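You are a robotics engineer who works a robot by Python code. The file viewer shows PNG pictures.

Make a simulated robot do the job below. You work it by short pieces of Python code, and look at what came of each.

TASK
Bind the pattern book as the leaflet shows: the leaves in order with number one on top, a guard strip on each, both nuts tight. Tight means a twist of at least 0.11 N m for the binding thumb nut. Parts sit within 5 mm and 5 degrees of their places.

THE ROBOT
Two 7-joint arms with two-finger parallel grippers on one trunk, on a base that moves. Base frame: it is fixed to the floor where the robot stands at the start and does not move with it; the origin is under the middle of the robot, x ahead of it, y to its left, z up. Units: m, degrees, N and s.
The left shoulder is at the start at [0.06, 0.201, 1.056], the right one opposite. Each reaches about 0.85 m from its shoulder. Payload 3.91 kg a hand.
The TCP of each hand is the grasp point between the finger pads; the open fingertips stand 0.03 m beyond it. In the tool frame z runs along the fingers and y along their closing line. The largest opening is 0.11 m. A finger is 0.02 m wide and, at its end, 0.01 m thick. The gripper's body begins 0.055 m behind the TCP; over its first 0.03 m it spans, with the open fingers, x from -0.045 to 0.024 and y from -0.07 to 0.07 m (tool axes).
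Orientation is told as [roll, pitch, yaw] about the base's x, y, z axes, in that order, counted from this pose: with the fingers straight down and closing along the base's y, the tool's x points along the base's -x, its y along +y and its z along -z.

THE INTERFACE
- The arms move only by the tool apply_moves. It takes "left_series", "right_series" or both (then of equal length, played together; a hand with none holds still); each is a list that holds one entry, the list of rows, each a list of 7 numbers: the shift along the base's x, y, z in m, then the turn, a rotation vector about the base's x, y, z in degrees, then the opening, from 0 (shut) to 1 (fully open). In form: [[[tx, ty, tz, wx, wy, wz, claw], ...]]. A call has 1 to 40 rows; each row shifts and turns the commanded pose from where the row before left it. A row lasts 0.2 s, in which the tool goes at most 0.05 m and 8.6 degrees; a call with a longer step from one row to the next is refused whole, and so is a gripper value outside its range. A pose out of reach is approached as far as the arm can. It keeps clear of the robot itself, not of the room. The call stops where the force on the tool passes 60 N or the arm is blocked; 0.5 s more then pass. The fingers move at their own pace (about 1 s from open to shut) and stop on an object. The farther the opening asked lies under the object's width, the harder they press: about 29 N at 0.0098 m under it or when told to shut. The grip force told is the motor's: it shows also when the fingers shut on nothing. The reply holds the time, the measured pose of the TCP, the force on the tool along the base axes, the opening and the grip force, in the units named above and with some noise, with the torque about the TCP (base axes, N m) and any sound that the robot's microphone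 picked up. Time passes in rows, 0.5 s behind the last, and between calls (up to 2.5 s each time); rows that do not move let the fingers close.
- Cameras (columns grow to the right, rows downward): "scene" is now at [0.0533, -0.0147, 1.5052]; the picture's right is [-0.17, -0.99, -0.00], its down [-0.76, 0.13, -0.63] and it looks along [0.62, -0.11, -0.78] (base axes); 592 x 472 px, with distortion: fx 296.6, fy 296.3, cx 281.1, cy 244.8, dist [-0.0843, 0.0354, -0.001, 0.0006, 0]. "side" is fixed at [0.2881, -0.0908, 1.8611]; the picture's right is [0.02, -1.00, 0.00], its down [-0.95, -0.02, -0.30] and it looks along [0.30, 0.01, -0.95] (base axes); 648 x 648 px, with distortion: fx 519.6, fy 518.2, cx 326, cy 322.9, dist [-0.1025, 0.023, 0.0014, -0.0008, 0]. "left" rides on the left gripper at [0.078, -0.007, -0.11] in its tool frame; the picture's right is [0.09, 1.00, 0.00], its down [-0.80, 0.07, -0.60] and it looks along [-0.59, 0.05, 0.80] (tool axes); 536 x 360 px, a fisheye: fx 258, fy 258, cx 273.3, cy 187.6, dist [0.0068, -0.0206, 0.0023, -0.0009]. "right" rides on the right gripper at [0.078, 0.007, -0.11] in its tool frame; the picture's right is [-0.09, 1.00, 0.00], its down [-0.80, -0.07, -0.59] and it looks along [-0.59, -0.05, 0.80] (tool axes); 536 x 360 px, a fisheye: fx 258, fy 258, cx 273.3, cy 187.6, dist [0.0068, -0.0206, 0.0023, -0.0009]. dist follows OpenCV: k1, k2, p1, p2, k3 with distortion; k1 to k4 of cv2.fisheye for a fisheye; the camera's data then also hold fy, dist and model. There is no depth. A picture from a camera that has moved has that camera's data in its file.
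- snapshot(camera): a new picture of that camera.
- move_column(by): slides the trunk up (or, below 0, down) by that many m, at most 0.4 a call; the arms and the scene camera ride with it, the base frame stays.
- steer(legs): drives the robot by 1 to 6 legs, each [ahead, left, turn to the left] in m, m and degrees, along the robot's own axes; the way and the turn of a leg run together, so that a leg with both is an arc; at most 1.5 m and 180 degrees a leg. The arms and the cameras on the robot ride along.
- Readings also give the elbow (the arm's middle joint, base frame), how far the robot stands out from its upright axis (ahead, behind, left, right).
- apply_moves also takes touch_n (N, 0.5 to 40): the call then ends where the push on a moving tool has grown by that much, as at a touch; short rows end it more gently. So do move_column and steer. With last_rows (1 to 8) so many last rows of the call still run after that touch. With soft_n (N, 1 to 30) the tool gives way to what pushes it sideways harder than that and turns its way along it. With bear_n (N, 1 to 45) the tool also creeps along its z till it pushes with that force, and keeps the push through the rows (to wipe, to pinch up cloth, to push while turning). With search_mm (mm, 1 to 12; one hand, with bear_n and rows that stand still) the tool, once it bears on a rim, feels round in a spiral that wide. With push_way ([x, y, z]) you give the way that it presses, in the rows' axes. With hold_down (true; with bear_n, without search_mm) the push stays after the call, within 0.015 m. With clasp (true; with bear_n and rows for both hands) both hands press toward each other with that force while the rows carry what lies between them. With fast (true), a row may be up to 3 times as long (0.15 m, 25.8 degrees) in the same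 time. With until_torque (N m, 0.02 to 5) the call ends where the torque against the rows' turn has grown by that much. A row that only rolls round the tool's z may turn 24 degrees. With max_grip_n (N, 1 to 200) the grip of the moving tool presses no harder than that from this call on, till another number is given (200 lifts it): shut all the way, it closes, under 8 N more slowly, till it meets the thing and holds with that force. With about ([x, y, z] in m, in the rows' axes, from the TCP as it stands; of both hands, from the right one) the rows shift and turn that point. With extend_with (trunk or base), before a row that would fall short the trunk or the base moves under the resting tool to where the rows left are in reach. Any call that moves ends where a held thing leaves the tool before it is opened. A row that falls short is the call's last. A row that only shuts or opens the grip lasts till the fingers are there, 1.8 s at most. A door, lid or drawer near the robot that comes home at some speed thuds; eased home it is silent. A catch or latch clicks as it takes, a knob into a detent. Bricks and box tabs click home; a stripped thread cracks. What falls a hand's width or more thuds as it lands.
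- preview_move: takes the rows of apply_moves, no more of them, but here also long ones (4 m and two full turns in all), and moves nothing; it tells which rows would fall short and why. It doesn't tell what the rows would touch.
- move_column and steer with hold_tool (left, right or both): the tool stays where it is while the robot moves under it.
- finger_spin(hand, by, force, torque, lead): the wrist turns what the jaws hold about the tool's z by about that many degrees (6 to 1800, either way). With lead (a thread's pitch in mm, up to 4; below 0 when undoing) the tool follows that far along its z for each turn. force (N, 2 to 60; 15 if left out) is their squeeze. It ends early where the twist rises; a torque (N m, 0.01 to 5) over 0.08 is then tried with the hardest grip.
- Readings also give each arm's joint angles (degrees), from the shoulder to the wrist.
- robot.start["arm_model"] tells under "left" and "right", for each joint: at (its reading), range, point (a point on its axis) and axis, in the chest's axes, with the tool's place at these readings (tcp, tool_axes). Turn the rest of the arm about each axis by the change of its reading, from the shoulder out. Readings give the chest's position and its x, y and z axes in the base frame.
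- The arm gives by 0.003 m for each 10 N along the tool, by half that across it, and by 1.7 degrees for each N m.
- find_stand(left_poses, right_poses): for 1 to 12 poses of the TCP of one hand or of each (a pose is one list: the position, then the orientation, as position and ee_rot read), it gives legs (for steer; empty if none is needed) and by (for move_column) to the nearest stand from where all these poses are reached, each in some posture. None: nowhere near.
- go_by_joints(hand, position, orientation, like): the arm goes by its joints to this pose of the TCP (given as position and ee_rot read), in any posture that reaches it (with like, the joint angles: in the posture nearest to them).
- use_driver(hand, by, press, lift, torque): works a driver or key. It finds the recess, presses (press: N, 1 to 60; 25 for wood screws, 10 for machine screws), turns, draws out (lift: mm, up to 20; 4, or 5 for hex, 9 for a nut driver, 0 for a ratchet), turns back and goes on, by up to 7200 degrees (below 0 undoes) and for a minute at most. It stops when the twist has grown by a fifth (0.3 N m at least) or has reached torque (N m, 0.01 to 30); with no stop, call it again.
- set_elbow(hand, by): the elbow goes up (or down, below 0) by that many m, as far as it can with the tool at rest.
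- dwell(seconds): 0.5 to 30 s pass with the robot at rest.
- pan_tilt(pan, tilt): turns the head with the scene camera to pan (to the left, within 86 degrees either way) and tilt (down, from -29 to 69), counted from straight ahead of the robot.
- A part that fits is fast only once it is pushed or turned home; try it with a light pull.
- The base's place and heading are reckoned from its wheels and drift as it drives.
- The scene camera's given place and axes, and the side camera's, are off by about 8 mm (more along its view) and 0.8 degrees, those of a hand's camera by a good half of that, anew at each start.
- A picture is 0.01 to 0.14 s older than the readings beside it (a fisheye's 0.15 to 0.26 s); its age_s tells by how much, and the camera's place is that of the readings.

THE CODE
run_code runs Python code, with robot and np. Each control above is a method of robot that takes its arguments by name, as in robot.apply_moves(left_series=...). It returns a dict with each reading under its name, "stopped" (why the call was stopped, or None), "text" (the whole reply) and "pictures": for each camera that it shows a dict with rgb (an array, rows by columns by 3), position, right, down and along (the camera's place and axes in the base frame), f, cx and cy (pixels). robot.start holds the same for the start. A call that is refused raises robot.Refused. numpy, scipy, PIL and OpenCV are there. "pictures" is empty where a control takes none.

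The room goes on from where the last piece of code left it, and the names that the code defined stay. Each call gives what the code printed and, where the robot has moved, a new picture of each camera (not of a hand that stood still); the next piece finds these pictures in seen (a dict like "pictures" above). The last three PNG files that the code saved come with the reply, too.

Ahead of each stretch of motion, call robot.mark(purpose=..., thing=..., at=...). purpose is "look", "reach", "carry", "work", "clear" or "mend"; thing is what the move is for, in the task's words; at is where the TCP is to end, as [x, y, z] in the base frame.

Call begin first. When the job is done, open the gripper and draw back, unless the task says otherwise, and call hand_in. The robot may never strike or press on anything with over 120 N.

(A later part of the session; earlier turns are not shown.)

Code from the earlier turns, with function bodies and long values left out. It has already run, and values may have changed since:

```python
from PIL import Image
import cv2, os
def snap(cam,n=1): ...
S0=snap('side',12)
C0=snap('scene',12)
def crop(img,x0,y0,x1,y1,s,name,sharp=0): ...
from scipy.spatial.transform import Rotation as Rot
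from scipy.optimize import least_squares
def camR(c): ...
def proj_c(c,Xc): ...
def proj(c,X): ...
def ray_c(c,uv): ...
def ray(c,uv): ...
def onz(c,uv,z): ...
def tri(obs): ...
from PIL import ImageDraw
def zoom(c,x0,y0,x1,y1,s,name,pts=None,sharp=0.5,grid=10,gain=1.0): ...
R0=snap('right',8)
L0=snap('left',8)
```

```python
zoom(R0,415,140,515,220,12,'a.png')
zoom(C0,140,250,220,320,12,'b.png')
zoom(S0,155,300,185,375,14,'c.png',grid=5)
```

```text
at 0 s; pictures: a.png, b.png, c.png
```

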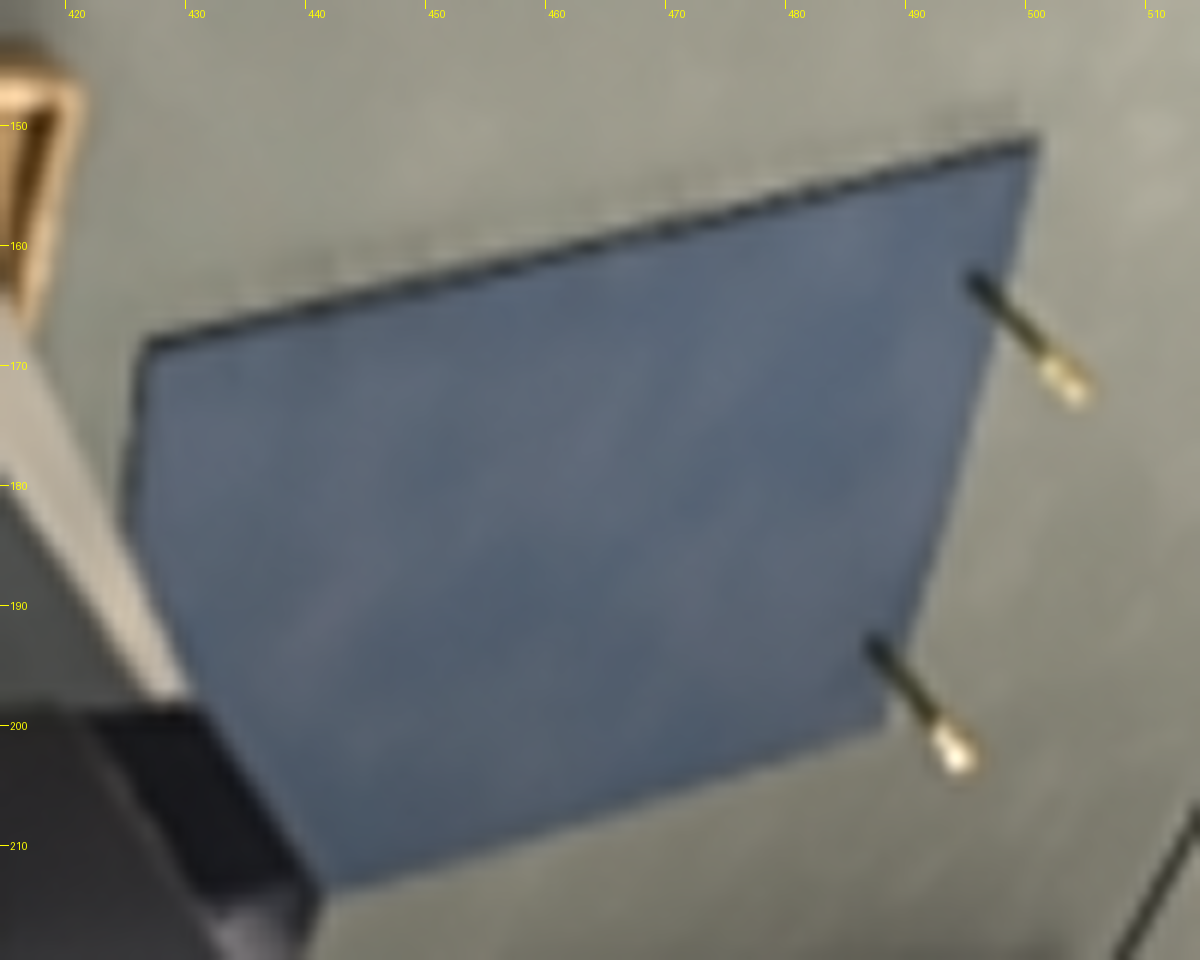

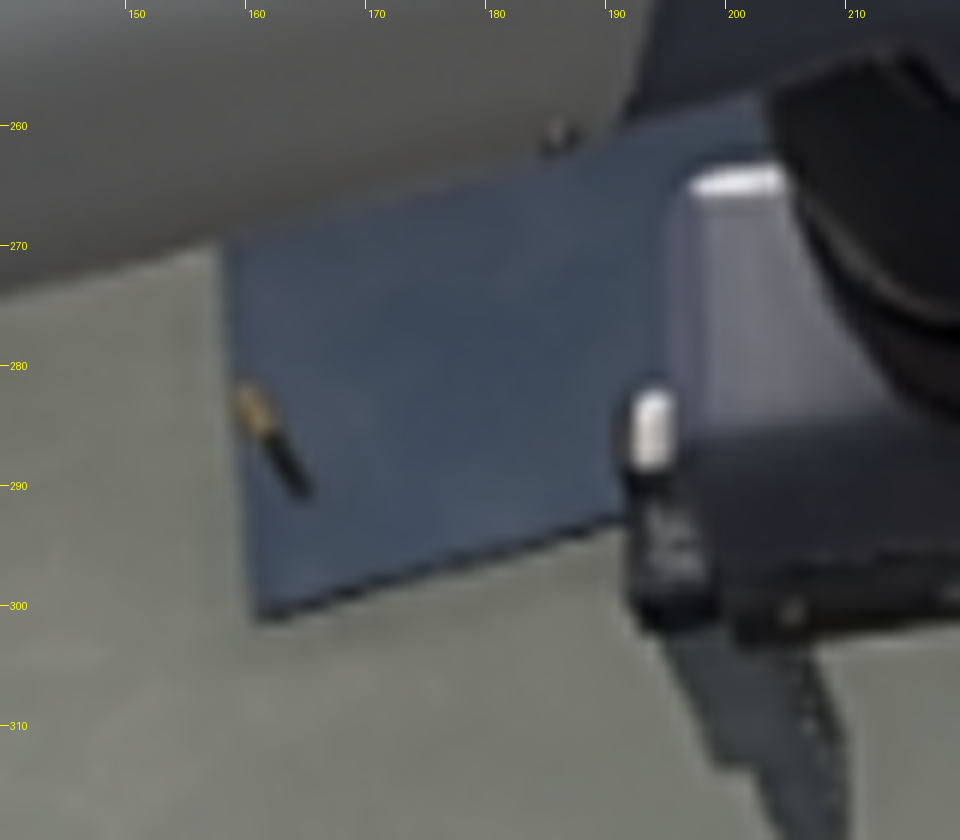

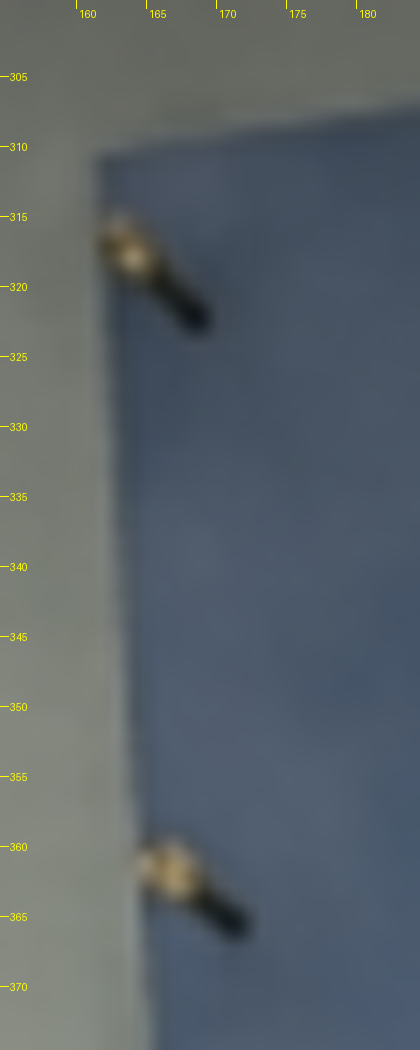

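```python
def Z(x0,y0,s): return lambda X,Y:(x0+(X+0.5)/s-0.5,y0+(Y+0.5)/s-0.5)
a=Z(400,225,7); b=Z(285,195,7); c=Z(150,288,9); r=Z(170,130,4); l=Z(30,140,4); h=Z(235,160,7); r2=Z(415,140,12); h2=Z(140,250,12)
obs0={
's0L':dict(side=a(244,1077),right=r(396,161),left=l(283,151),scene=h(849,771)),
's0R':dict(side=a(573,1080),right=r(182,178),left=l(153,139),scene=h(1071,741)),
's1L':dict(side=a(238,952),right=r(402,229),left=l(302,209),scene=h(824,700)),
's1R':dict(side=a(563,957),right=r(199,244),left=l(175,195)),
's2L':dict(side=a(227,713),scene=h(772,568)),
's2R':dict(side=a(545,718),left=l(218,295),scene=h(976,544)),
's3R':dict(side=a(537,598),left=l(238,340),scene=h(946,482)),
's4R':dict(side=a(527,483),scene=h(920,424)),
's5R':dict(side=a(518,371),scene=h(893,370)),
's6R':dict(side=a(509,267),scene=h(868,321)),
'barR':dict(side=a(502,154),scene=h(844,267)),
'fF':dict(side=a(680,334),scene=h(986,343),left=l(231,416)),
'fN':dict(side=a(711,622),left=l(179,316)),
'nutA':dict(side=a(363,822),right=r(332,302),left=l(269,263),scene=h(877,613)),
'nutB':dict(side=a(783,905),right=r(77,280)),
'trayNR':dict(side=a(872,1187),left=l(47,85),scene=h(1288,770)),
'trayFR':dict(side=a(762,78),scene=h(986,219)),
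'trayNL':dict(side=b(55,1377),right=r(1002,69),left=l(852,127)),
'L3holeB':dict(side=b(150,1264),right=r(962,144),left=l(783,210)),
'L3holeT':dict(side=b(140,1108),scene=h(200,639)),
'L3TL':dict(side=b(89,1058),scene=h(157,584)),
'L3TR':dict(side=b(965,1069),scene=h(771,513)),
'L3BR':dict(side=b(879,1312),right=r(505,130),scene=h(736,812)),
'L3BL':dict(side=b(110,1305),left=l(817,168)),
'L3flBL':dict(side=b(287,1277),left=l(691,196),scene=h(317,827)),
'L3flBR':dict(side=b(802,1283),right=r(564,162),scene=h(684,780),left=l(389,171)),
'L3flTL':dict(side=b(289,1114),scene=h(306,627)),
'L3flTR':dict(side=b(854,1121),scene=h(705,578)),
'tab3':dict(side=b(454,1044),scene=h(418,533)),
'tab6':dict(side=b(725,920),scene=h(587,442)),
'tab1':dict(side=b(273,783),scene=h(259,410)),
'tab8':dict(side=b(897,669),scene=h(657,302)),
'tab4':dict(side=b(541,543),scene=h(410,264)),
'tab7':dict(side=b(794,308),scene=h(541,143)),
'tab2':dict(side=b(366,187),scene=h(256,117)),
'tab5':dict(side=b(620,80),scene=h(402,54)),
'covTL':dict(side=b(104,428),scene=h(112,251)),
'covTR':dict(side=b(950,441),scene=h(657,194)),
'L5TL':dict(side=b(117,97),scene=h(88,100)),
'L5TR':dict(side=b(923,108),scene=h(590,60)),
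'bkNL':dict(side=c(148,834),right=r2(1039,143),scene=h2(254,622)),
'bkNR':dict(side=c(1143,692),right=r2(146,345),left=l(932,230)),
'bkFL':dict(side=c(106,208),right=r2(886,728)),
'pNb':dict(side=c(198,705),right=r2(975,280),scene=h2(303,493)),
'pFb':dict(side=c(172,316),right=r2(875,645)),
'pNt':dict(side=c(146,660),right=r2(1078,396),scene=h2(247,394)),
'pFt':dict(side=c(120,260),right=r2(960,760)),
}
cams0=dict(side=S0,scene=C0,left=L0,right=R0)
def adj(c,p):
    q=dict(c); R=camR(c); R2=Rot.from_rotvec(p[3:6]).as_matrix()@R
    q['position']=c['position']+R.T@p[:3]; q['right'],q['down'],q['along']=R2; return q
names=list(obs0); X0=np.array([tri([(cams0[k],np.array(v)) for k,v in obs0[n].items()])[0] for n in names])
ck=['side','scene','left','right']; sg={'side':(0.005,0.008),'scene':(0.005,0.008),'left':(0.003,0.005),'right':(0.003,0.005)}
def res(p):
    cs={k:adj(cams0[k],p[6*i:6*i+6]) for i,k in enumerate(ck)}; X=p[24:].reshape(-1,3); out=[]
    for n,x in zip(names,X):
        for k,v in obs0[n].items(): out+=list((proj(cs[k],x)[0]-v)/0.4)
    for i,k in enumerate(ck): out+=list(p[6*i:6*i+3]/sg[k][0])+list(p[6*i+3:6*i+6]/sg[k][1])
    return np.array(out)
sol=least_squares(res,np.r_[np.zeros(24),X0.ravel()],loss='soft_l1')
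for i,k in enumerate(ck): print(k,sol.x[6*i:6*i+3]*1000,np.degrees(sol.x[6*i+3:6*i+6]))
PT=dict(zip(names,sol.x[24:].reshape(-1,3)))
cs0={k:adj(cams0[k],sol.x[6*i:6*i+6]) for i,k in enumerate(ck)}
for n in names: print(n,PT[n],{k:(proj(cs0[k],PT[n])[0]-v).round(1).tolist() for k,v in obs0[n].items()})
```

```text
side [ 0.7844 -0.4857  3.5614] [ 0.1493 -0.1328 -0.3021]
scene [ 0.4444  3.4696 -1.3835] [-0.0138  0.047   0.4518]
left [ 2.1039 -0.0439  0.5449] [-0.0925  0.085  -0.0532]
right [-1.653   1.7242 -1.0351] [ 0.1314 -0.2237 -0.0407]
s0L [ 0.5123 -0.3219  0.7648] {'side': [-0.0, 0.1], 'right': [-0.0, 0.2], 'left': [0.0, -0.3], 'scene': [-0.0, -0.1]}
s0R [ 0.5128 -0.4252  0.7627] {'side': [0.1, 0.0], 'right': [0.0, -0.1], 'left': [-0.0, -0.0], 'scene': [-0.2, -0.1]}
s1L [ 0.5517 -0.3227  0.764 ] {'side': [0.3, 0.2], 'right': [0.0, -0.0], 'left': [0.1, 0.0], 'scene': [-0.2, -0.2]}
s1R [ 0.5523 -0.4248  0.7628] {'side': [0.0, -0.2], 'right': [0.1, -0.2], 'left': [-0.2, 0.0]}
s2L [ 0.6303 -0.323   0.7619] {'side': [0.1, 0.0], 'scene': [-0.2, -0.0]}
s2R [ 0.6306 -0.4251  0.7611] {'side': [-0.1, -0.1], 'left': [-0.1, -0.2], 'scene': [-0.1, -0.2]}
s3R [ 0.671  -0.4257  0.7607] {'side': [-0.0, 0.0], 'left': [0.1, -0.0], 'scene': [0.2, -0.1]}
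s4R [ 0.7111 -0.426   0.7597] {'side': [0.0, 0.0], 'scene': [-0.1, -0.0]}
s5R [ 0.7513 -0.4264  0.7582] {'side': [-0.0, -0.0], 'scene': [0.0, 0.0]}
s6R [ 0.7894 -0.4266  0.7569] {'side': [-0.1, -0.0], 'scene': [0.1, 0.0]}
barR [ 0.8306 -0.4271  0.758 ] {'side': [-0.1, -0.0], 'scene': [0.2, 0.0]}
fF [ 0.7679 -0.4847  0.7525] {'side': [0.2, 0.1], 'scene': [-0.1, 0.1], 'left': [0.2, 0.2]}
fN [ 0.6665 -0.4851  0.7529] {'side': [-0.0, -0.0], 'left': [-0.0, -0.0]}
nutA [ 0.5941 -0.3631  0.7651] {'side': [-0.1, 0.0], 'right': [-0.1, -0.0], 'left': [0.1, 0.0], 'scene': [0.2, -0.1]}
nutB [ 0.5688 -0.4957  0.765 ] {'side': [-0.0, -0.0], 'right': [-0.0, 0.0]}
trayNR [ 0.4817 -0.5178  0.7588] {'side': [-0.2, -0.5], 'left': [-0.3, -0.0], 'scene': [0.2, 0.6]}
trayFR [ 0.8658 -0.5232  0.75  ] {'side': [-0.0, -0.0], 'scene': [0.0, 0.0]}
trayNL [ 0.4818 -0.0184  0.7601] {'side': [0.1, 0.0], 'right': [-0.1, -0.5], 'left': [0.1, 0.5]}
L3holeB [ 0.5123 -0.0468  0.7823] {'side': [-0.2, 0.2], 'right': [-0.1, 0.4], 'left': [-0.0, -0.1]}
L3holeT [ 0.5358 -0.0475  0.8829] {'side': [0.0, 0.0], 'scene': [-0.1, -0.0]}
L3TL [ 0.5428 -0.0343  0.9098] {'side': [-0.2, -0.0], 'scene': [0.2, 0.0]}
L3TR [ 0.5437 -0.2717  0.9064] {'side': [-0.1, -0.0], 'scene': [0.2, 0.0]}
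L3BR [ 0.5057 -0.2705  0.7547] {'side': [-0.2, 0.2], 'right': [-0.2, 0.1], 'scene': [-0.1, -0.0]}
L3BL [ 0.5045 -0.0343  0.7597] {'side': [0.0, 0.0], 'left': [0.0, 0.0]}
L3flBL [ 0.5095 -0.0887  0.7813] {'side': [0.1, 0.1], 'left': [0.1, 0.1], 'scene': [0.0, 0.1]}
L3flBR [ 0.5099 -0.245   0.779 ] {'side': [0.5, 0.1], 'right': [0.1, -0.0], 'scene': [-0.1, 0.0], 'left': [0.2, 0.1]}
L3flTL [ 0.5345 -0.0885  0.8837] {'side': [-0.1, -0.0], 'scene': [0.1, 0.0]}
L3flTR [ 0.5344 -0.245   0.8835] {'side': [0.1, 0.0], 'scene': [-0.2, -0.0]}
tab3 [ 0.546  -0.1326  0.9174] {'side': [-0.0, -0.0], 'scene': [0.0, 0.0]}
tab6 [ 0.5818 -0.2062  0.9173] {'side': [0.0, 0.0], 'scene': [-0.0, -0.0]}
tab1 [ 0.62   -0.083   0.9161] {'side': [-0.0, -0.0], 'scene': [0.0, 0.0]}
tab8 [ 0.6565 -0.2558  0.9156] {'side': [-0.2, -0.1], 'scene': [0.3, 0.0]}
tab4 [ 0.6911 -0.1569  0.9197] {'side': [-0.0, -0.0], 'scene': [0.0, 0.0]}
tab7 [ 0.7688 -0.2314  0.9133] {'side': [0.1, 0.0], 'scene': [-0.1, -0.0]}
tab2 [ 0.8055 -0.1075  0.9145] {'side': [0.0, 0.0], 'scene': [-0.1, -0.0]}
tab5 [ 0.8431 -0.1822  0.9135] {'side': [-0.0, -0.0], 'scene': [0.0, 0.0]}
covTL [ 0.7284 -0.0336  0.9116] {'side': [0.2, 0.0], 'scene': [-0.4, -0.0]}
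covTR [ 0.7281 -0.2749  0.9119] {'side': [-0.0, -0.0], 'scene': [0.0, 0.0]}
L5TL [ 0.8378 -0.0336  0.9087] {'side': [0.0, 0.0], 'scene': [-0.0, -0.0]}
L5TR [ 0.8436 -0.2745  0.8995] {'side': [0.0, 0.0], 'scene': [-0.0, -0.0]}
bkNL [0.5029 0.2595 0.7504] {'side': [-0.0, 0.1], 'right': [-0.1, -0.0], 'scene': [-0.0, -0.2]}
bkNR [0.5426 0.0198 0.7502] {'side': [-0.3, -0.1], 'right': [0.1, 0.2], 'left': [-0.3, -0.4]}
bkFL [0.6627 0.2868 0.7517] {'side': [-0.1, 0.1], 'right': [-0.1, 0.1]}
pNb [0.5347 0.2492 0.7536] {'side': [0.0, -0.0], 'right': [0.0, 0.0], 'scene': [-0.0, 0.1]}
pFb [0.6342 0.2663 0.7528] {'side': [0.0, -0.0], 'right': [0.0, -0.0]}
pNt [0.537  0.2503 0.7938] {'side': [0.1, -0.3], 'right': [0.3, -0.0], 'scene': [0.1, 0.4]}
pFt [0.6367 0.2681 0.7911] {'side': [0.1, -0.2], 'right': [0.2, -0.2]}
at 0 s; pictures: none, as the robot has not moved
```

```python
Sd=cs0['side'];Sc=cs0['scene']
print('table front',onz(Sd,[(66,431),(200,438),(400,446),(640,455)],0.748))
print('table back',onz(Sd,[(290,178),(628,195)],0.748))
print('leaflet bottom',onz(Sd,[(104,267),(283,273),(289,201)],0.748))
print('leaflet TL',tri([(Sd,np.array((66.5,144))),(Sc,np.array((93,146)))]))
print('leaflet TR',tri([(Sd,np.array((279,148))),(Sc,np.array((230,135)))]))
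print('sill corner',tri([(Sd,np.array((414,141))),(Sc,np.array((309,133)))]))
print('base front',tri([(Sd,np.array((293,500))),(cs0['left'],np.array((272,26)))]))
zoom(C0,60,280,540,472,3,'a.png',grid=20,gain=1.6)
zoom(L0,0,0,536,150,3,'b.png',grid=20,gain=1.3)
zoom(S0,100,410,600,648,3,'c.png',grid=20)
def R_of(rpy):
    return Rot.from_euler('xyz',rpy,degrees=True).as_matrix()@np.diag([-1.,1,-1])
def rpy_of(R):
    return Rot.from_matrix(R@np.diag([-1.,1,-1])).as_euler('xyz',degrees=True)
def frame(z,y):
    z=np.array(z,float);z/=np.linalg.norm(z);y=np.array(y,float);y-=z*(y@z);y/=np.linalg.norm(y)
    return np.c_[np.cross(y,z),y,z]
al=np.radians(14); up=np.array([np.sin(al),0,np.cos(al)]); nrm=np.array([-np.cos(al),0,np.sin(al)])
for nm,p,R in [('top8',[0.84,-0.15,0.91],frame(-up,nrm)),('top8b',[0.84,-0.15,0.91],frame(-up,-nrm)),('side8',[0.825,-0.27,0.85],frame([0,1,0],nrm)),('side8b',[0.825,-0.27,0.85],frame([0,1,0],-nrm)),('bar',[0.83,-0.376,0.785],frame([0,0,-1],[1,0,0]))]:
    r_=robot.find_stand(right_poses=[list(p)+list(rpy_of(R))]); print(nm,r_['text'])
    r_=robot.find_stand(left_poses=[list(p)+list(rpy_of(R))]); print(nm,'L',r_['text'])
```

```text
table front [[ 0.3874  0.47    0.748 ]
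 [ 0.3807  0.1751  0.748 ]
 [ 0.3705 -0.2465  0.748 ]
 [ 0.3497 -0.7705  0.748 ]]
table back [[ 1.0168  0.0067  0.748 ]
 [ 0.9935 -0.8523  0.748 ]]
leaflet bottom [[0.7721 0.4392 0.748 ]
 [0.7599 0.0136 0.748 ]
 [0.951  0.0067 0.748 ]]
leaflet TL (array([0.9277, 0.4332, 1.0097]), [array([1.5, 0. ]), array([-1. , -0.1])])
leaflet TR (array([0.9158, 0.007 , 1.0067]), [array([0.5, 0.1]), array([-0.3, -0. ])])
sill corner (array([ 0.9784, -0.2672,  0.9529]), [array([-0.1, -0. ]), array([0., 0.])])
base front (array([0.2409, 0.0107, 0.1354]), [array([0.2, 0.3]), array([0.1, 0.2])])
top8 legs: [[0.075, -0.075, 0.0], [0.0, 0.0, 60.0]]
by: 0.0
top8 L legs: [[0.075, -0.15, 0.0], [0.0, 0.0, -60.0]]
by: 0.0
top8b legs: [[0.075, -0.075, 0.0], [0.0, 0.0, 60.0]]
by: 0.0
top8b L legs: [[0.075, -0.15, 0.0], [0.0, 0.0, -60.0]]
by: 0.0
side8 legs: [[0.075, -0.375, 0.0], [0.0, 0.0, 60.0]]
by: -0.2
side8 L legs: [[0.075, -0.45, 0.0], [0.0, 0.0, -60.0]]
by: -0.2
side8b legs: [[0.075, -0.375, 0.0], [0.0, 0.0, 60.0]]
by: -0.2
side8b L legs: [[0.075, -0.45, 0.0], [0.0, 0.0, -60.0]]
by: -0.2
bar legs: [[0.075, -0.3, 0.0], [0.0, 0.0, 60.0]]
by: 0.0
bar L legs: [[0.075, -0.375, 0.0], [0.0, 0.0, -60.0]]
by: 0.0
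at 0 s; pictures: scene, side, a.png, b.png, c.png
```

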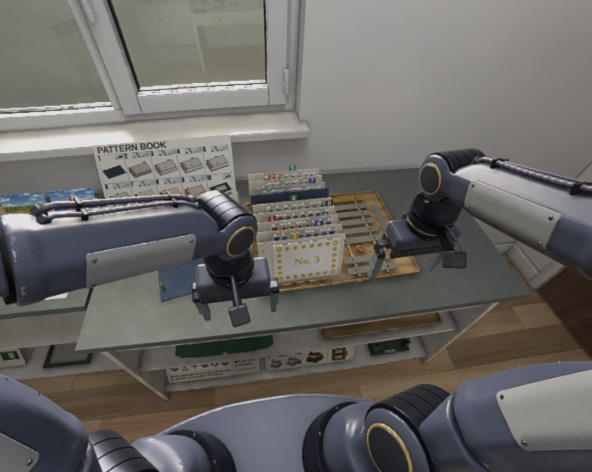

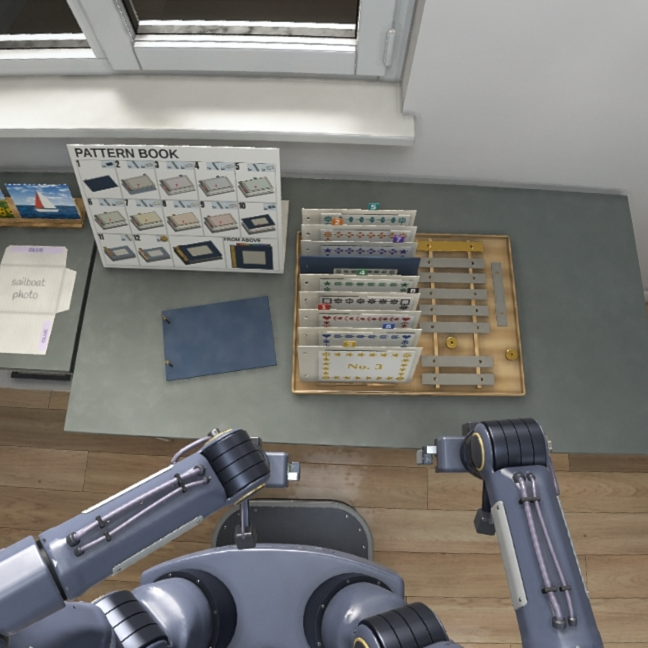

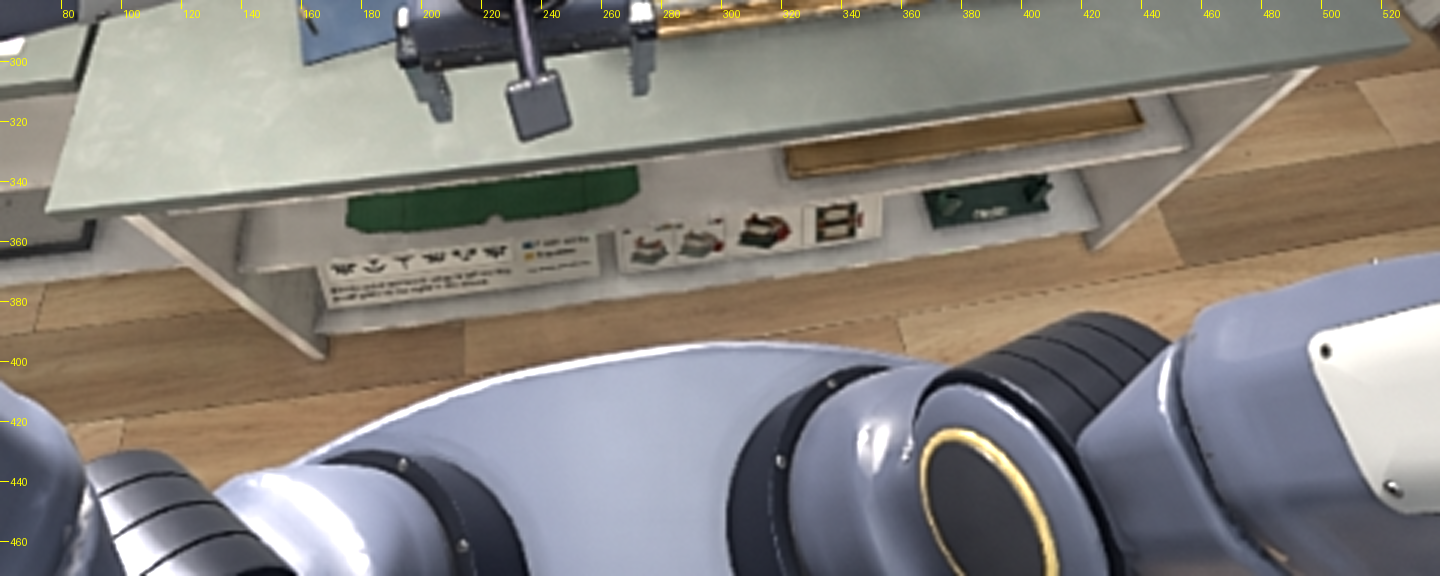

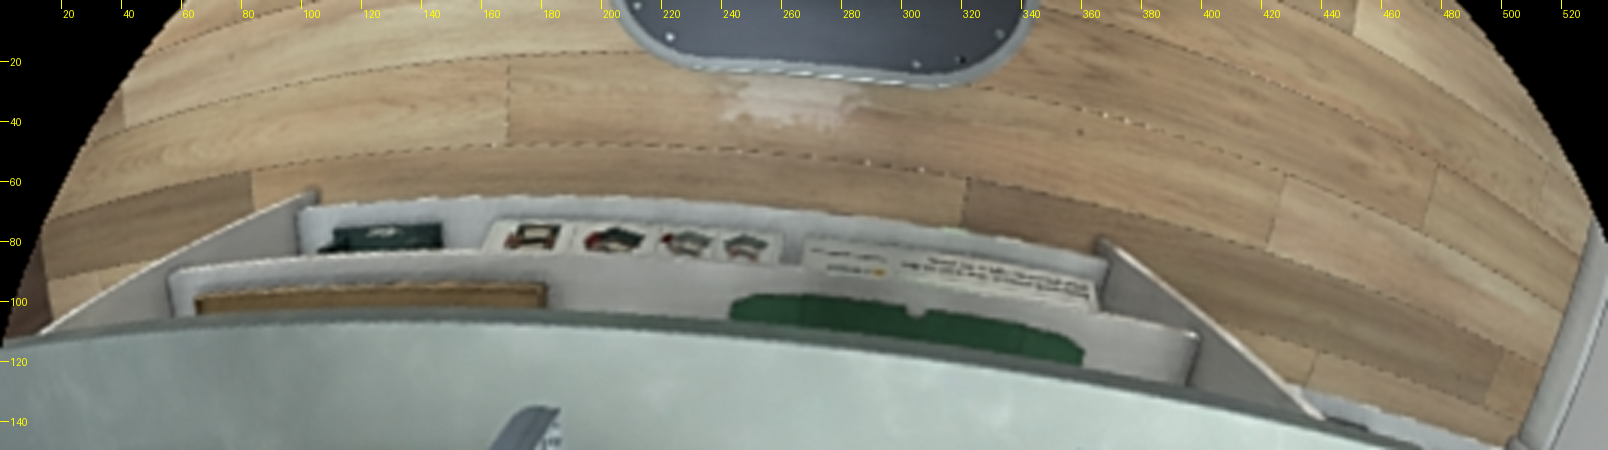

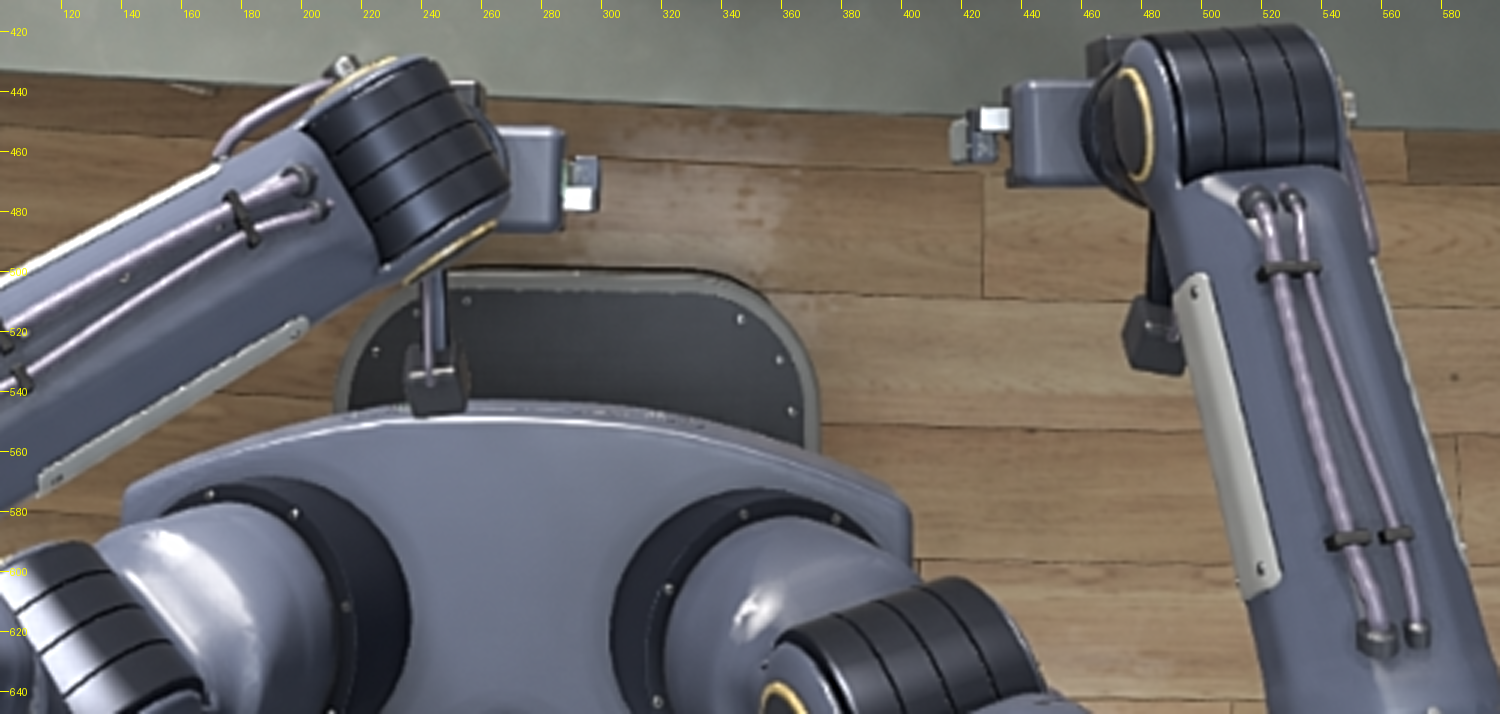

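```python
AM=robot.start['arm_model']
def rotm(ax,a):
    K=np.array([[0,-ax[2],ax[1]],[ax[2],0,-ax[0]],[-ax[1],ax[0],0]]); return np.eye(3)+np.sin(a)*K+(1-np.cos(a))*K@K
class Arm:
    def __init__(s,m):
        s.q0=np.array(m['at']); s.lo,s.hi=np.array(m['range']).T; s.P=np.array(m['point']); A=np.array(m['axis']); s.A=A/np.linalg.norm(A,axis=1)[:,None]
        s.t=np.array(m['tcp']); s.R=np.array(m['tool_axes']).T
    def fk(s,q):
        R=np.eye(3);t=np.zeros(3);P=[];A=[]
        for i in range(7):
            P.append(R@s.P[i]+t);A.append(R@s.A[i])
            Ri=rotm(s.A[i],np.radians(q[i]-s.q0[i])); t=R@(s.P[i]-Ri@s.P[i])+t; R=R@Ri
        return R@s.t+t,R@s.R,np.array(P),np.array(A)
    def ik(s,p,R,q,it=60,null=True):
        q=np.array(q,float)
        for k in range(it):
            t,Rc,P,A=s.fk(q); e=np.r_[p-t,0.2*Rot.from_matrix(R@Rc.T).as_rotvec()]
            J=np.r_[np.cross(A,t-P).T,0.2*A.T]
            Ji=J.T@np.linalg.inv(J@J.T+1e-4*np.eye(6)); dq=Ji@e
            if null and k<it-8:
                u=(q-(s.lo+s.hi)/2)/((s.hi-s.lo)/2); dq+=(np.eye(7)-Ji@J)@(-0.15*u**3)
            m=np.abs(dq).max()
            if m>0.3: dq*=0.3/m
            q=np.clip(q+np.degrees(dq),s.lo+1,s.hi-1)
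        t,Rc,P,A=s.fk(q); e=np.r_[p-t,0.2*Rot.from_matrix(R@Rc.T).as_rotvec()]
        return q,np.linalg.norm(e)
ARM={k:Arm(AM[k]) for k in ('left','right')}
for k in ARM:
    t,R,P,A=ARM[k].fk(np.zeros(7)); print(k,t,P,A,R,sep='\n')
# chest and base outline
for z in (0.85,0.9,0.95): print(z,onz(Sd,[(272,544),(141,571),(403,578)],z),onz(Sc,[(262,397)],z))
print('base',onz(Sd,[(293,499),(212,540),(372,555),(358,511),(228,509)],0.135))
print('leg foot',onz(Sc,[(168,399),(425,362)],0.0),onz(cs0['left'],[(368,78),(104,62)],0.0))
print('low shelf',tri([(Sc,np.array((165,391))),(cs0['left'],np.array((368,86)))]),tri([(Sc,np.array((426,355))),(cs0['left'],np.array((99,68)))]))
print('mid shelf',tri([(Sc,np.array((140,370))),(cs0['left'],np.array((398,110)))]))
```

```text
left
[0.058  0.4958 0.8031]
[[ 0.059   0.1468 -0.151 ]
 [ 0.0589  0.2021  0.0002]
 [ 0.0588  0.2369  0.0954]
 [ 0.0586  0.3181  0.3176]
 [ 0.0585  0.3525  0.4114]
 [ 0.0582  0.4253  0.6106]
 [ 0.0582  0.4494  0.6763]]
[[-0.001   0.3435  0.9392]
 [ 0.0004  0.9392 -0.3435]
 [ 0.001  -0.3435 -0.9392]
 [ 0.0004  0.9392 -0.3435]
 [ 0.001  -0.3435 -0.9391]
 [ 0.0003  0.9391 -0.3435]
 [ 0.0009 -0.3435 -0.9391]]
[[ 1.      0.0003 -0.0009]
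 [ 0.      0.9391  0.3435]
 [ 0.001  -0.3435  0.9391]]
right
[ 0.0582 -0.4935  0.8037]
[[ 0.059  -0.1457 -0.1508]
 [ 0.0589 -0.2008  0.0004]
 [ 0.0588 -0.2355  0.0957]
 [ 0.0586 -0.3165  0.318 ]
 [ 0.0585 -0.3507  0.4118]
 [ 0.0583 -0.4233  0.6111]
 [ 0.0583 -0.4473  0.6769]]
[[ 0.001   0.3424 -0.9396]
 [-0.0004  0.9396  0.3424]
 [-0.0009 -0.3424  0.9396]
 [-0.0004  0.9396  0.3424]
 [-0.001  -0.3423  0.9396]
 [-0.0003  0.9396  0.3423]
 [-0.0009 -0.3424  0.9396]]
[[ 1.     -0.0002 -0.0009]
 [-0.0001  0.9396 -0.3424]
 [ 0.0009  0.3424  0.9396]]
0.85 [[ 0.1831  0.0046  0.85  ]
 [ 0.1288  0.2422  0.85  ]
 [ 0.127  -0.2332  0.85  ]] [[0.1862 0.0002 0.85  ]]
0.9 [[ 0.1884 -0.0001  0.9   ]
 [ 0.1368  0.2256  0.9   ]
 [ 0.135  -0.2262  0.9   ]] [[ 0.1758 -0.001   0.9   ]]
0.95 [[ 0.1937 -0.0049  0.95  ]
 [ 0.1448  0.209   0.95  ]
 [ 0.1431 -0.2192  0.95  ]] [[ 0.1654 -0.0021  0.95  ]]
base [[ 0.2448  0.0113  0.135 ]
 [ 0.1147  0.2615  0.135 ]
 [ 0.0789 -0.2384  0.135 ]
 [ 0.2107 -0.1949  0.135 ]
 [ 0.2098  0.2165  0.135 ]]
leg foot [[ 0.4189  0.4574  0.    ]
 [ 0.386  -0.8135  0.    ]] [[ 0.4133  0.4636  0.    ]
 [ 0.379  -0.8067  0.    ]]
low shelf (array([0.4477, 0.4628, 0.0279]), [array([0.4, 0.4]), array([0.3, 0.4])]) (array([ 0.3998, -0.798 ,  0.0635]), [array([-0.1,  0.7]), array([-0.3,  0.6])])
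mid shelf (array([0.4402, 0.4479, 0.3783]), [array([0.3, 0.6]), array([0.2, 0.7])])
at 0 s; pictures: none, as the robot has not moved
```

```python
ZT=0.748
def Rz(d): return Rot.from_euler('z',d,degrees=True).as_matrix()
def Rax(ax,d): ax=np.array(ax,float); return Rot.from_rotvec(ax/np.linalg.norm(ax)*d,degrees=True).as_matrix()
def T(R,p): M=np.eye(4);M[:3,:3]=R;M[:3,3]=p;return M
inv=np.linalg.inv
# leaf frame: x=a (spine->fore), y=b (up the page), z=n (face); origin midway between the holes
def leaf_rack(k):
    return T(np.c_[[0,-1,0],up,nrm],[0.524+0.037*k,-0.047,0.8326])
def gripR(beta,apos,depth=0.005):
    z=-np.array([np.cos(np.radians(beta)),np.sin(np.radians(beta)),0])
    return T(frame(z,[0,0,1]),np.array([apos,0.0785,0])+z*depth)
def gripL(gam=0,apos=0.2,sy=1):
    z=np.array([-np.sin(np.radians(gam)),np.cos(np.radians(gam)),0])
    return T(frame(z,[0,0,sy]),np.array([apos,-0.0785,0])+z*0.008)
psi=np.radians(9.8); bA=np.array([np.sin(psi),-np.cos(psi),0]); bB=np.array([np.cos(psi),np.sin(psi),0])
def leaf_book(z,th):
    return T(Rax(bB,-th)@np.c_[bA,bB,[0,0,1]],[0.585,0.258,z])
print(leaf_book(0.79,12)@gripL())
def chestT(st): return T(Rz(st[2]),[st[0],st[1],1.0563+st[3]])
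def solve(hand,M,st,q):
    Mc=inv(chestT(st))@M
    return ARM[hand].ik(Mc[:3,3],Mc[:3,:3],q)
qR0=np.array(AM['right']['at']);qL0=np.array(AM['left']['at'])
def down(xdir,p): 
    x=np.array(xdir,float); z=np.array([0,0,-1.]); return T(np.c_[x,np.cross(z,x),z],p)
for st in [(0.095,-0.1,45,0),(0.085,-0.15,60,0),(0.085,-0.15,60,0.05),(0.095,-0.2,75,0.03),(0.115,-0.25,88,0.03)]:
    print('stand',st)
    for nm,M in [('k8 b90',leaf_rack(8)@gripR(90,0.12)),('k8 b90 up',leaf_rack(8)@T(np.eye(3),[0,0.05,0])@gripR(90,0.12)),('k8 b60 up',leaf_rack(8)@T(np.eye(3),[0,0.05,0])@gripR(60,0.2)),('k0 b90',leaf_rack(0)@gripR(90,0.12)),('k0 b60',leaf_rack(0)@gripR(60,0.2)),
                 ('s0',down([0,-1,0],[0.512,-0.375,0.788])),('bar',down([0,-1,0],[0.83,-0.375,0.788])),('flat',down([1,0,0],[0.717,-0.485,0.78])),('place',down(bB,[0.595,0.26,0.8])),('hover',down(bB,[0.595,0.26,0.9])),('nutF',down(bB,[0.636,0.267,0.81]))]:
        q,e=solve('right',M,st,[30,10,0,80,0,60,0]); print('  ',nm,q.round(0),round(e,4))
    for sy in (1,-1):
        q,e=solve('left',leaf_book(0.78,14)@gripL(sy=sy),st,[-50,30,0,100,0,-60,90*sy]); print('   L',sy,q.round(0),round(e,4))
```

```text
[[-0.1665 -0.0354  0.9854  0.5488]
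 [ 0.9639  0.2049  0.1702  0.0532]
 [-0.2079  0.9781 -0.      0.8316]
 [ 0.      0.      0.      1.    ]]
stand (0.095, -0.1, 45, 0)
   k8 b90 [ 39.  54.  -1.  40. -13.  88. -82.] 0.0
   k8 b90 up [ 37.  54.  -2.  29. -13.  98. -83.] 0.0
   k8 b60 up [ 58.  56.  13.  24.   5. 101. -93.] 0.0
   k0 b90 [ 34.  13.  -0. 122. -18.  50. -66.] 0.0
   k0 b60 [  62.   13.   -8.  117.   20.   58. -125.] 0.0
   s0 [  86.   24.    5.  126.  -25.   11. -104.] 0.0
   bar [  64.   53.    4.   53.  -15.   57. -101.] 0.0
   flat [ 110.   63.   70.   72.  -72.   67. -171.] 0.0216
   place [   2.   71.   21.   61.  -46.   61. -112.] 0.0
   hover [  -1.   62.   23.   61.  -42.   71. -113.] 0.0
   nutF [   3.   74.   21.   50.  -45.   67. -119.] 0.0
   L 1 [ 22. 117.  60. 101. -43. -63. 171.] 0.1531
   L -1 [-20.  96.  23.  98. -10. -88.  62.] 0.0
stand (0.085, -0.15, 60, 0)
   k8 b90 [ 53.  48.  -4.  45.  -7.  85. -84.] 0.0
   k8 b90 up [ 52.  48.  -4.  35.  -7.  94. -84.] 0.0
   k8 b60 up [ 74.  50.   7.  31.  15.  99. -97.] 0.0
   k0 b90 [ 40.   8. -11. 124. -12.  47. -71.] 0.0
   k0 b60 [  66.   12.  -23.  119.   28.   60. -134.] 0.0
   s0 [ 108.   24.   12.  127.  -12.   10. -117.] 0.0
   bar [  77.   50.   -2.   56.   -3.   54. -107.] 0.0
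   flat [ 128.   64.   73.   74.  -71.   66. -171.] 0.021
   place [  15.   65.   20.   63.  -46.   60. -111.] 0.0
   hover [  13.   56.   22.   63.  -41.   69. -112.] 0.0
   nutF [  16.   68.   21.   52.  -44.   65. -118.] 0.0
   L 1 [-61.  95. -14.  88.  10. -75. -74.] 0.0
   L -1 [-108.  117.  -67.   92.   39.  -48. -171.] 0.1701
stand (0.085, -0.15, 60, 0.05)
   k8 b90 [ 54.  52.  -3.  45.  -8.  80. -84.] 0.0
   k8 b90 up [ 53.  51.  -4.  39.  -7.  88. -84.] 0.0
   k8 b60 up [ 75.  53.   7.  33.  14.  94. -99.] 0.0
   k0 b90 [ 45.  17.  -9. 124. -13.  38. -72.] 0.0
   k0 b60 [  77.   20.  -11.  119.   30.   52. -138.] 0.0
   s0 [104.  34.   7. 124. -32.   2. -96.] 0.0
   bar [  78.   56.   -1.   53.   -5.   51. -106.] 0.0
   flat [ 125.   68.   68.   71.  -72.   61. -171.] 0.0222
   place [  16.   71.   19.   60.  -47.   56. -111.] 0.0
   hover [  14.   60.   21.   64.  -44.   64. -111.] 0.0
   nutF [  17.   74.   20.   50.  -45.   62. -118.] 0.0
   L 1 [-58. 103. -12.  81.   9. -77. -76.] 0.0
   L -1 [-106.  117.  -63.   88.   45.  -51. -171.] 0.2202
stand (0.095, -0.2, 75, 0.03)
   k8 b90 [ 66.  45. -11.  52.   2.  78. -88.] 0.0
   k8 b90 up [ 66.  43. -11.  46.   2.  86. -88.] 0.0
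   k8 b60 up [  88.   47.   -4.   41.   28.   94. -105.] 0.0
   k0 b90 [ 48.  10. -21. 127.  -4.  39. -81.] 0.0
   k0 b60 [  80.   17.  -28.  121.   38.   59. -148.] 0.0
   s0 [ 128.   33.   18.  127.  -21.    3. -111.] 0.0131
   bar [  89.   51.  -10.   60.   12.   50. -115.] 0.0
   flat [ 128.   58.   57.   79.  -55.   50. -171.] 0.1327
   place [  29.   62.   19.   66.  -45.   55. -108.] 0.0
   hover [  27.   52.   22.   68.  -41.   64. -110.] 0.0
   nutF [  31.   64.   20.   56.  -44.   60. -116.] 0.0
   L 1 [-59. 101.  -8.  75.  -6. -69. -76.] 0.0
   L -1 [-104.  117.  -68.   81.   37.  -57. -171.] 0.2086
stand (0.115, -0.25, 88, 0.03)
   k8 b90 [ 75.  42. -19.  57.  12.  76. -93.] 0.0
   k8 b90 up [ 76.  40. -19.  51.  12.  84. -92.] 0.0
   k8 b60 up [  97.   45.  -15.   47.   40.   94. -111.] 0.0
   k0 b90 [ 52.   8. -31. 130.   4.  37. -88.] 0.0
   k0 b60 [  88.   19.  -36.  124.   44.   63. -155.] 0.0
   s0 [  69.   82.  -81.  129.  109.   84. -171.] 0.1094
   bar [  98.   51.  -19.   64.   27.   49. -124.] 0.0
   flat [ 128.   50.   46.   92.  -39.   38. -171.] 0.2432
   place [  40.   58.   19.   67.  -42.   53. -108.] 0.0
   hover [  38.   47.   20.   69.  -38.   62. -110.] 0.0
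   nutF [  42.   60.   20.   58.  -41.   58. -115.] 0.0
   L 1 [-58. 104.  -5.  67. -21. -63. -72.] 0.0
   L -1 [-101.  117.  -71.   74.   31.  -64. -171.] 0.2157
at 0 s; pictures: none, as the robot has not moved
```

```python
from scipy.optimize import minimize
import time
ST=(0.088,-0.14,56,0.0)
def solve(hand,M,st,q,it=25):
    Mc=inv(chestT(st))@M
    return ARM[hand].ik(Mc[:3,3],Mc[:3,:3],q,it=it)
def marg(hand,q):
    a=ARM[hand]; m=np.minimum(q-a.lo,a.hi-q); m[5]-=8; return m
GL=gripL()
qLp,_=solve('left',leaf_book(0.80,12)@GL,ST,[-60,95,-14,88,10,-75,-74],60)
qRs,_=solve('right',down([0,-1,0],[0.67,-0.375,0.88]),ST,[80,30,0,90,0,40,-110],60)
def leafH(p): return T(Rz(p[3])@Rax(bA,p[4])@Rax(bB,-p[5])@np.c_[bA,bB,[0,0,1]],p[:3])
best={}
for beta,apos in [(90,0.12),(60,0.2)]:
    GR=gripR(beta,apos)
    qRl,_=solve('right',T(np.eye(3),[0,0,0.17])@leaf_rack(3)@GR,ST,[50,20,0,90,0,70,-90],60)
    def cost(x,ret=False):
        p=x*np.array([.1,.1,.1,20,20,20]); H=leafH(p)
        qr,er=solve('right',H@GR,ST,qRl); ql,el=solve('left',H@GL,ST,qLp)
        c=300*(er+el)+np.linalg.norm(qr-qRl)/100+np.linalg.norm(qr-qRs)/100+2*np.linalg.norm(ql-qLp)/100
        c+=3*(np.linalg.norm((H@GR)[:3,3]-[0.66,-0.2,1.05])+np.linalg.norm((H@GL)[:3,3]-[0.55,0.05,0.84]))
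        for hand,q in (('right',qr),('left',ql)): c+=np.sum(np.maximum(0,22-marg(hand,q))**2)/100
        zr=(H@GR)[2,3]; zl=(H@GL)[2,3]
        c+=50*max(0,1.02-zr)+50*max(0,0.99-zl)+50*max(0,0.93-H[2,3])
        if ret: return p,qr,ql,(H@GR)[:3,3],(H@GL)[:3,3],(H@GR)[:3,2],(H@GL)[:3,2],H[:3,2]
        return c
    t=time.time()
    s=minimize(cost,np.array([5.5,2.5,10,-1.5,1,0.5]),method='Nelder-Mead',options=dict(maxfev=500,initial_simplex=np.array([5.5,2.5,10,-1.5,1,0.5])+np.r_[np.zeros((1,6)),np.eye(6)*0.7]))
    print(beta,s.fun,time.time()-t,'qRl',qRl.round(),'qRs',qRs.round(),'qLp',qLp.round()); 
    for o in cost(s.x,True): print('   ',o.round(3))
    best[beta]=s.x
```

```text
90 6.200073750224451 6.737745761871338 qRl [ 35.   6.  -7.  88. -11.  86. -74.] qRs [  72.   20.   -9.  100.   -1.   41. -113.] qLp [-59.  92. -12.  93.  11. -77. -79.]
    [  0.617   0.091   0.944 -59.063  16.444  28.661]
    [ 46.111  24.238  -3.183 100.559  45.26   91.124 -23.356]
    [-29.044  64.081  -7.962 105.079 -78.492 -91.91  -43.87 ]
    [ 0.573 -0.018  1.02 ]
    [0.422 0.049 1.016]
    [-0.626  0.727 -0.283]
    [ 0.626 -0.727  0.283]
    [0.201 0.501 0.842]
60 4.131935107780184 8.319827318191528 qRl [  56.    6.  -17.   87.   21.   90. -107.] qRs [  72.   20.   -9.  100.   -1.   41. -113.] qLp [-59.  92. -12.  93.  11. -77. -79.]
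    [  0.744   0.07    0.965 -51.53   21.46   15.904]
    [ 52.576  16.014 -13.473  97.027  50.368  87.646 -42.599]
    [-42.858  81.046  -6.123  83.313 -54.574 -87.43  -55.109]
    [ 0.654 -0.104  1.042]
    [ 0.552 -0.016  0.99 ]
    [-0.244  0.862 -0.444]
    [ 0.695 -0.619  0.366]
    [-0.08   0.439  0.895]
at 0 s; pictures: none, as the robot has not moved
```

```python
ST=(0.083,-0.15,62,0.0)
th=np.radians(ST[2]); V=np.array([[np.sin(th),-(1-np.cos(th))],[1-np.cos(th),np.sin(th)]])/th
leg=np.linalg.solve(V,np.array(ST[:2])-np.array([0.0029,0.0015])); print(leg)
pR=np.r_[ST[:2],0]+Rz(ST[2])@np.array([0.329,-0.300,1.0586]); print(pR)
robot.mark(purpose='reach',thing='leaf number 8',at=pR.round(3).tolist())
r_=robot.steer(legs=[[float(leg[0]),float(leg[1]),ST[2]]])
print(r_['text']); LAST=r_
```

```text
[-0.0098 -0.1798]
[ 0.5023 -0.0004  1.0586]
time_s: 3.1
left_position: [0.2111, 0.1243, 1.0324]
left_ee_rot: [0.0, 0.1, 61.2]
left_contact_force: [-1.2, 0.2, 0.9]
left_wrist_torque: [0.0, 0.0, -0.01]
left_opening: 0.11
left_grasp_force: 0.0
left_joint angles: [-36.4, 19.3, 8.3, 113.4, -18.9, 63.3, 55.6]
left_elbow: [-0.0665, 0.0957, 1.3771]
right_position: [0.4995, -0.0086, 1.0598]
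right_ee_rot: [0.1, 0.0, 61.2]
right_contact_force: [0.9, -0.1, 0.4]
right_wrist_torque: [0.02, -0.05, -0.02]
right_opening: 0.11
right_grasp_force: 0.1
right_joint angles: [-11.5, -3.8, -14.9, 114.1, -22.4, 69.9, 4.5]
right_elbow: [0.378, -0.2768, 1.3705]
trunk travel left (down, up): [-0.5, 0.09]
robot x, y, heading: [0.0781, -0.1527, 61.2]
stands out: [0.376, 0.287, 0.321, 0.385]
chest position: [0.079, -0.1549, 1.0551]
chest axes: [[0.4818, 0.8763, -0.0008], [-0.8763, 0.4818, 0.0003], [0.0007, 0.0005, 1.0]]
head pan, tilt: [-9.6, 50.8]
at 3 s; pictures: scene, right, left, side
```

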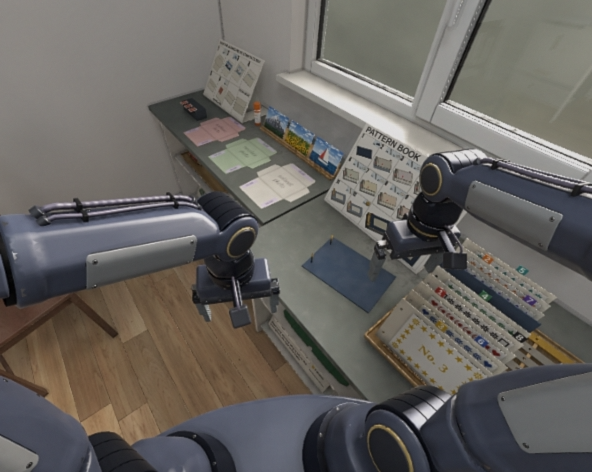

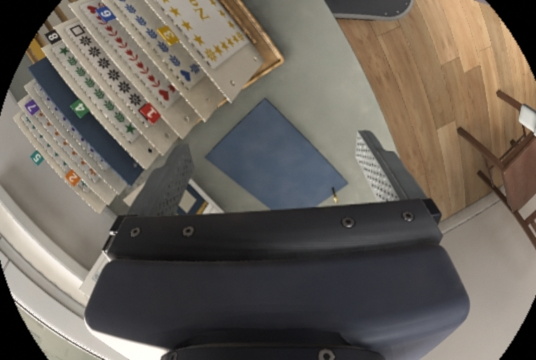

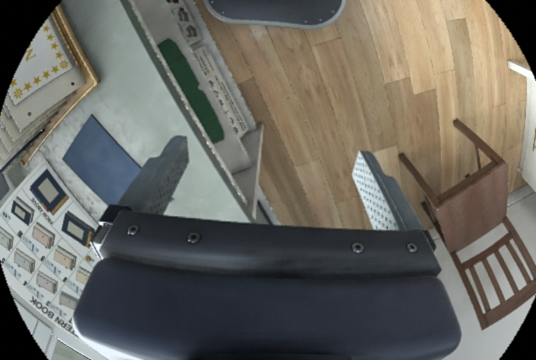

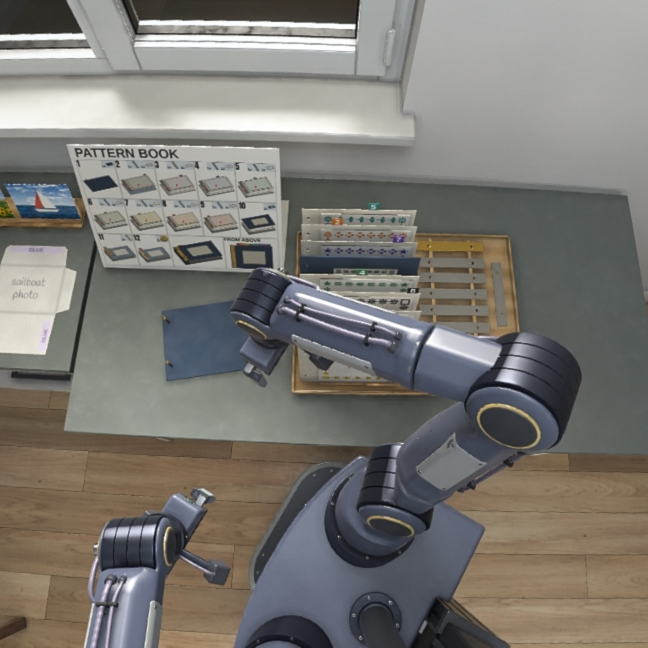

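```python
def snap(cam,n=6):
    acc=None;ps=[];Rs=[]
    for i in range(n):
        p=robot.snapshot(camera=cam)['pictures'][cam]
        acc=p['rgb'].astype(np.float32) if acc is None else acc+p['rgb']
        ps.append(p['position']);Rs.append(camR(p))
    q=dict(p); q['rgb']=np.clip(acc/n+0.5,0,255).astype(np.uint8); q['f32']=acc/n
    q['position']=np.mean(ps,0); R=Rot.from_matrix(Rs).mean().as_matrix(); q['right'],q['down'],q['along']=R
    q['psd']=np.std(ps,0); q['name']=cam
    return q
R1=snap('right');L1=snap('left');C1=snap('scene');S1=snap('side')
print(R1['psd'],L1['psd'],C1['psd'],R1['position'],seen['right']['position'])
print(robot.snapshot(camera='right').keys())
zoom(R1,10,0,290,220,5,'a.png',grid=20)
zoom(R1,195,85,365,220,8,'b.png')
zoom(L1,0,0,190,260,5,'c.png',grid=20)
```

```text
[0. 0. 0.] [0. 0. 0.] [0. 0. 0.] [ 0.4568 -0.0735  1.1684] [ 0.4568 -0.0735  1.1684]
dict_keys(['stopped', 'text', 'taken', 'pictures'])
at 3 s; pictures: a.png, b.png, c.png
```

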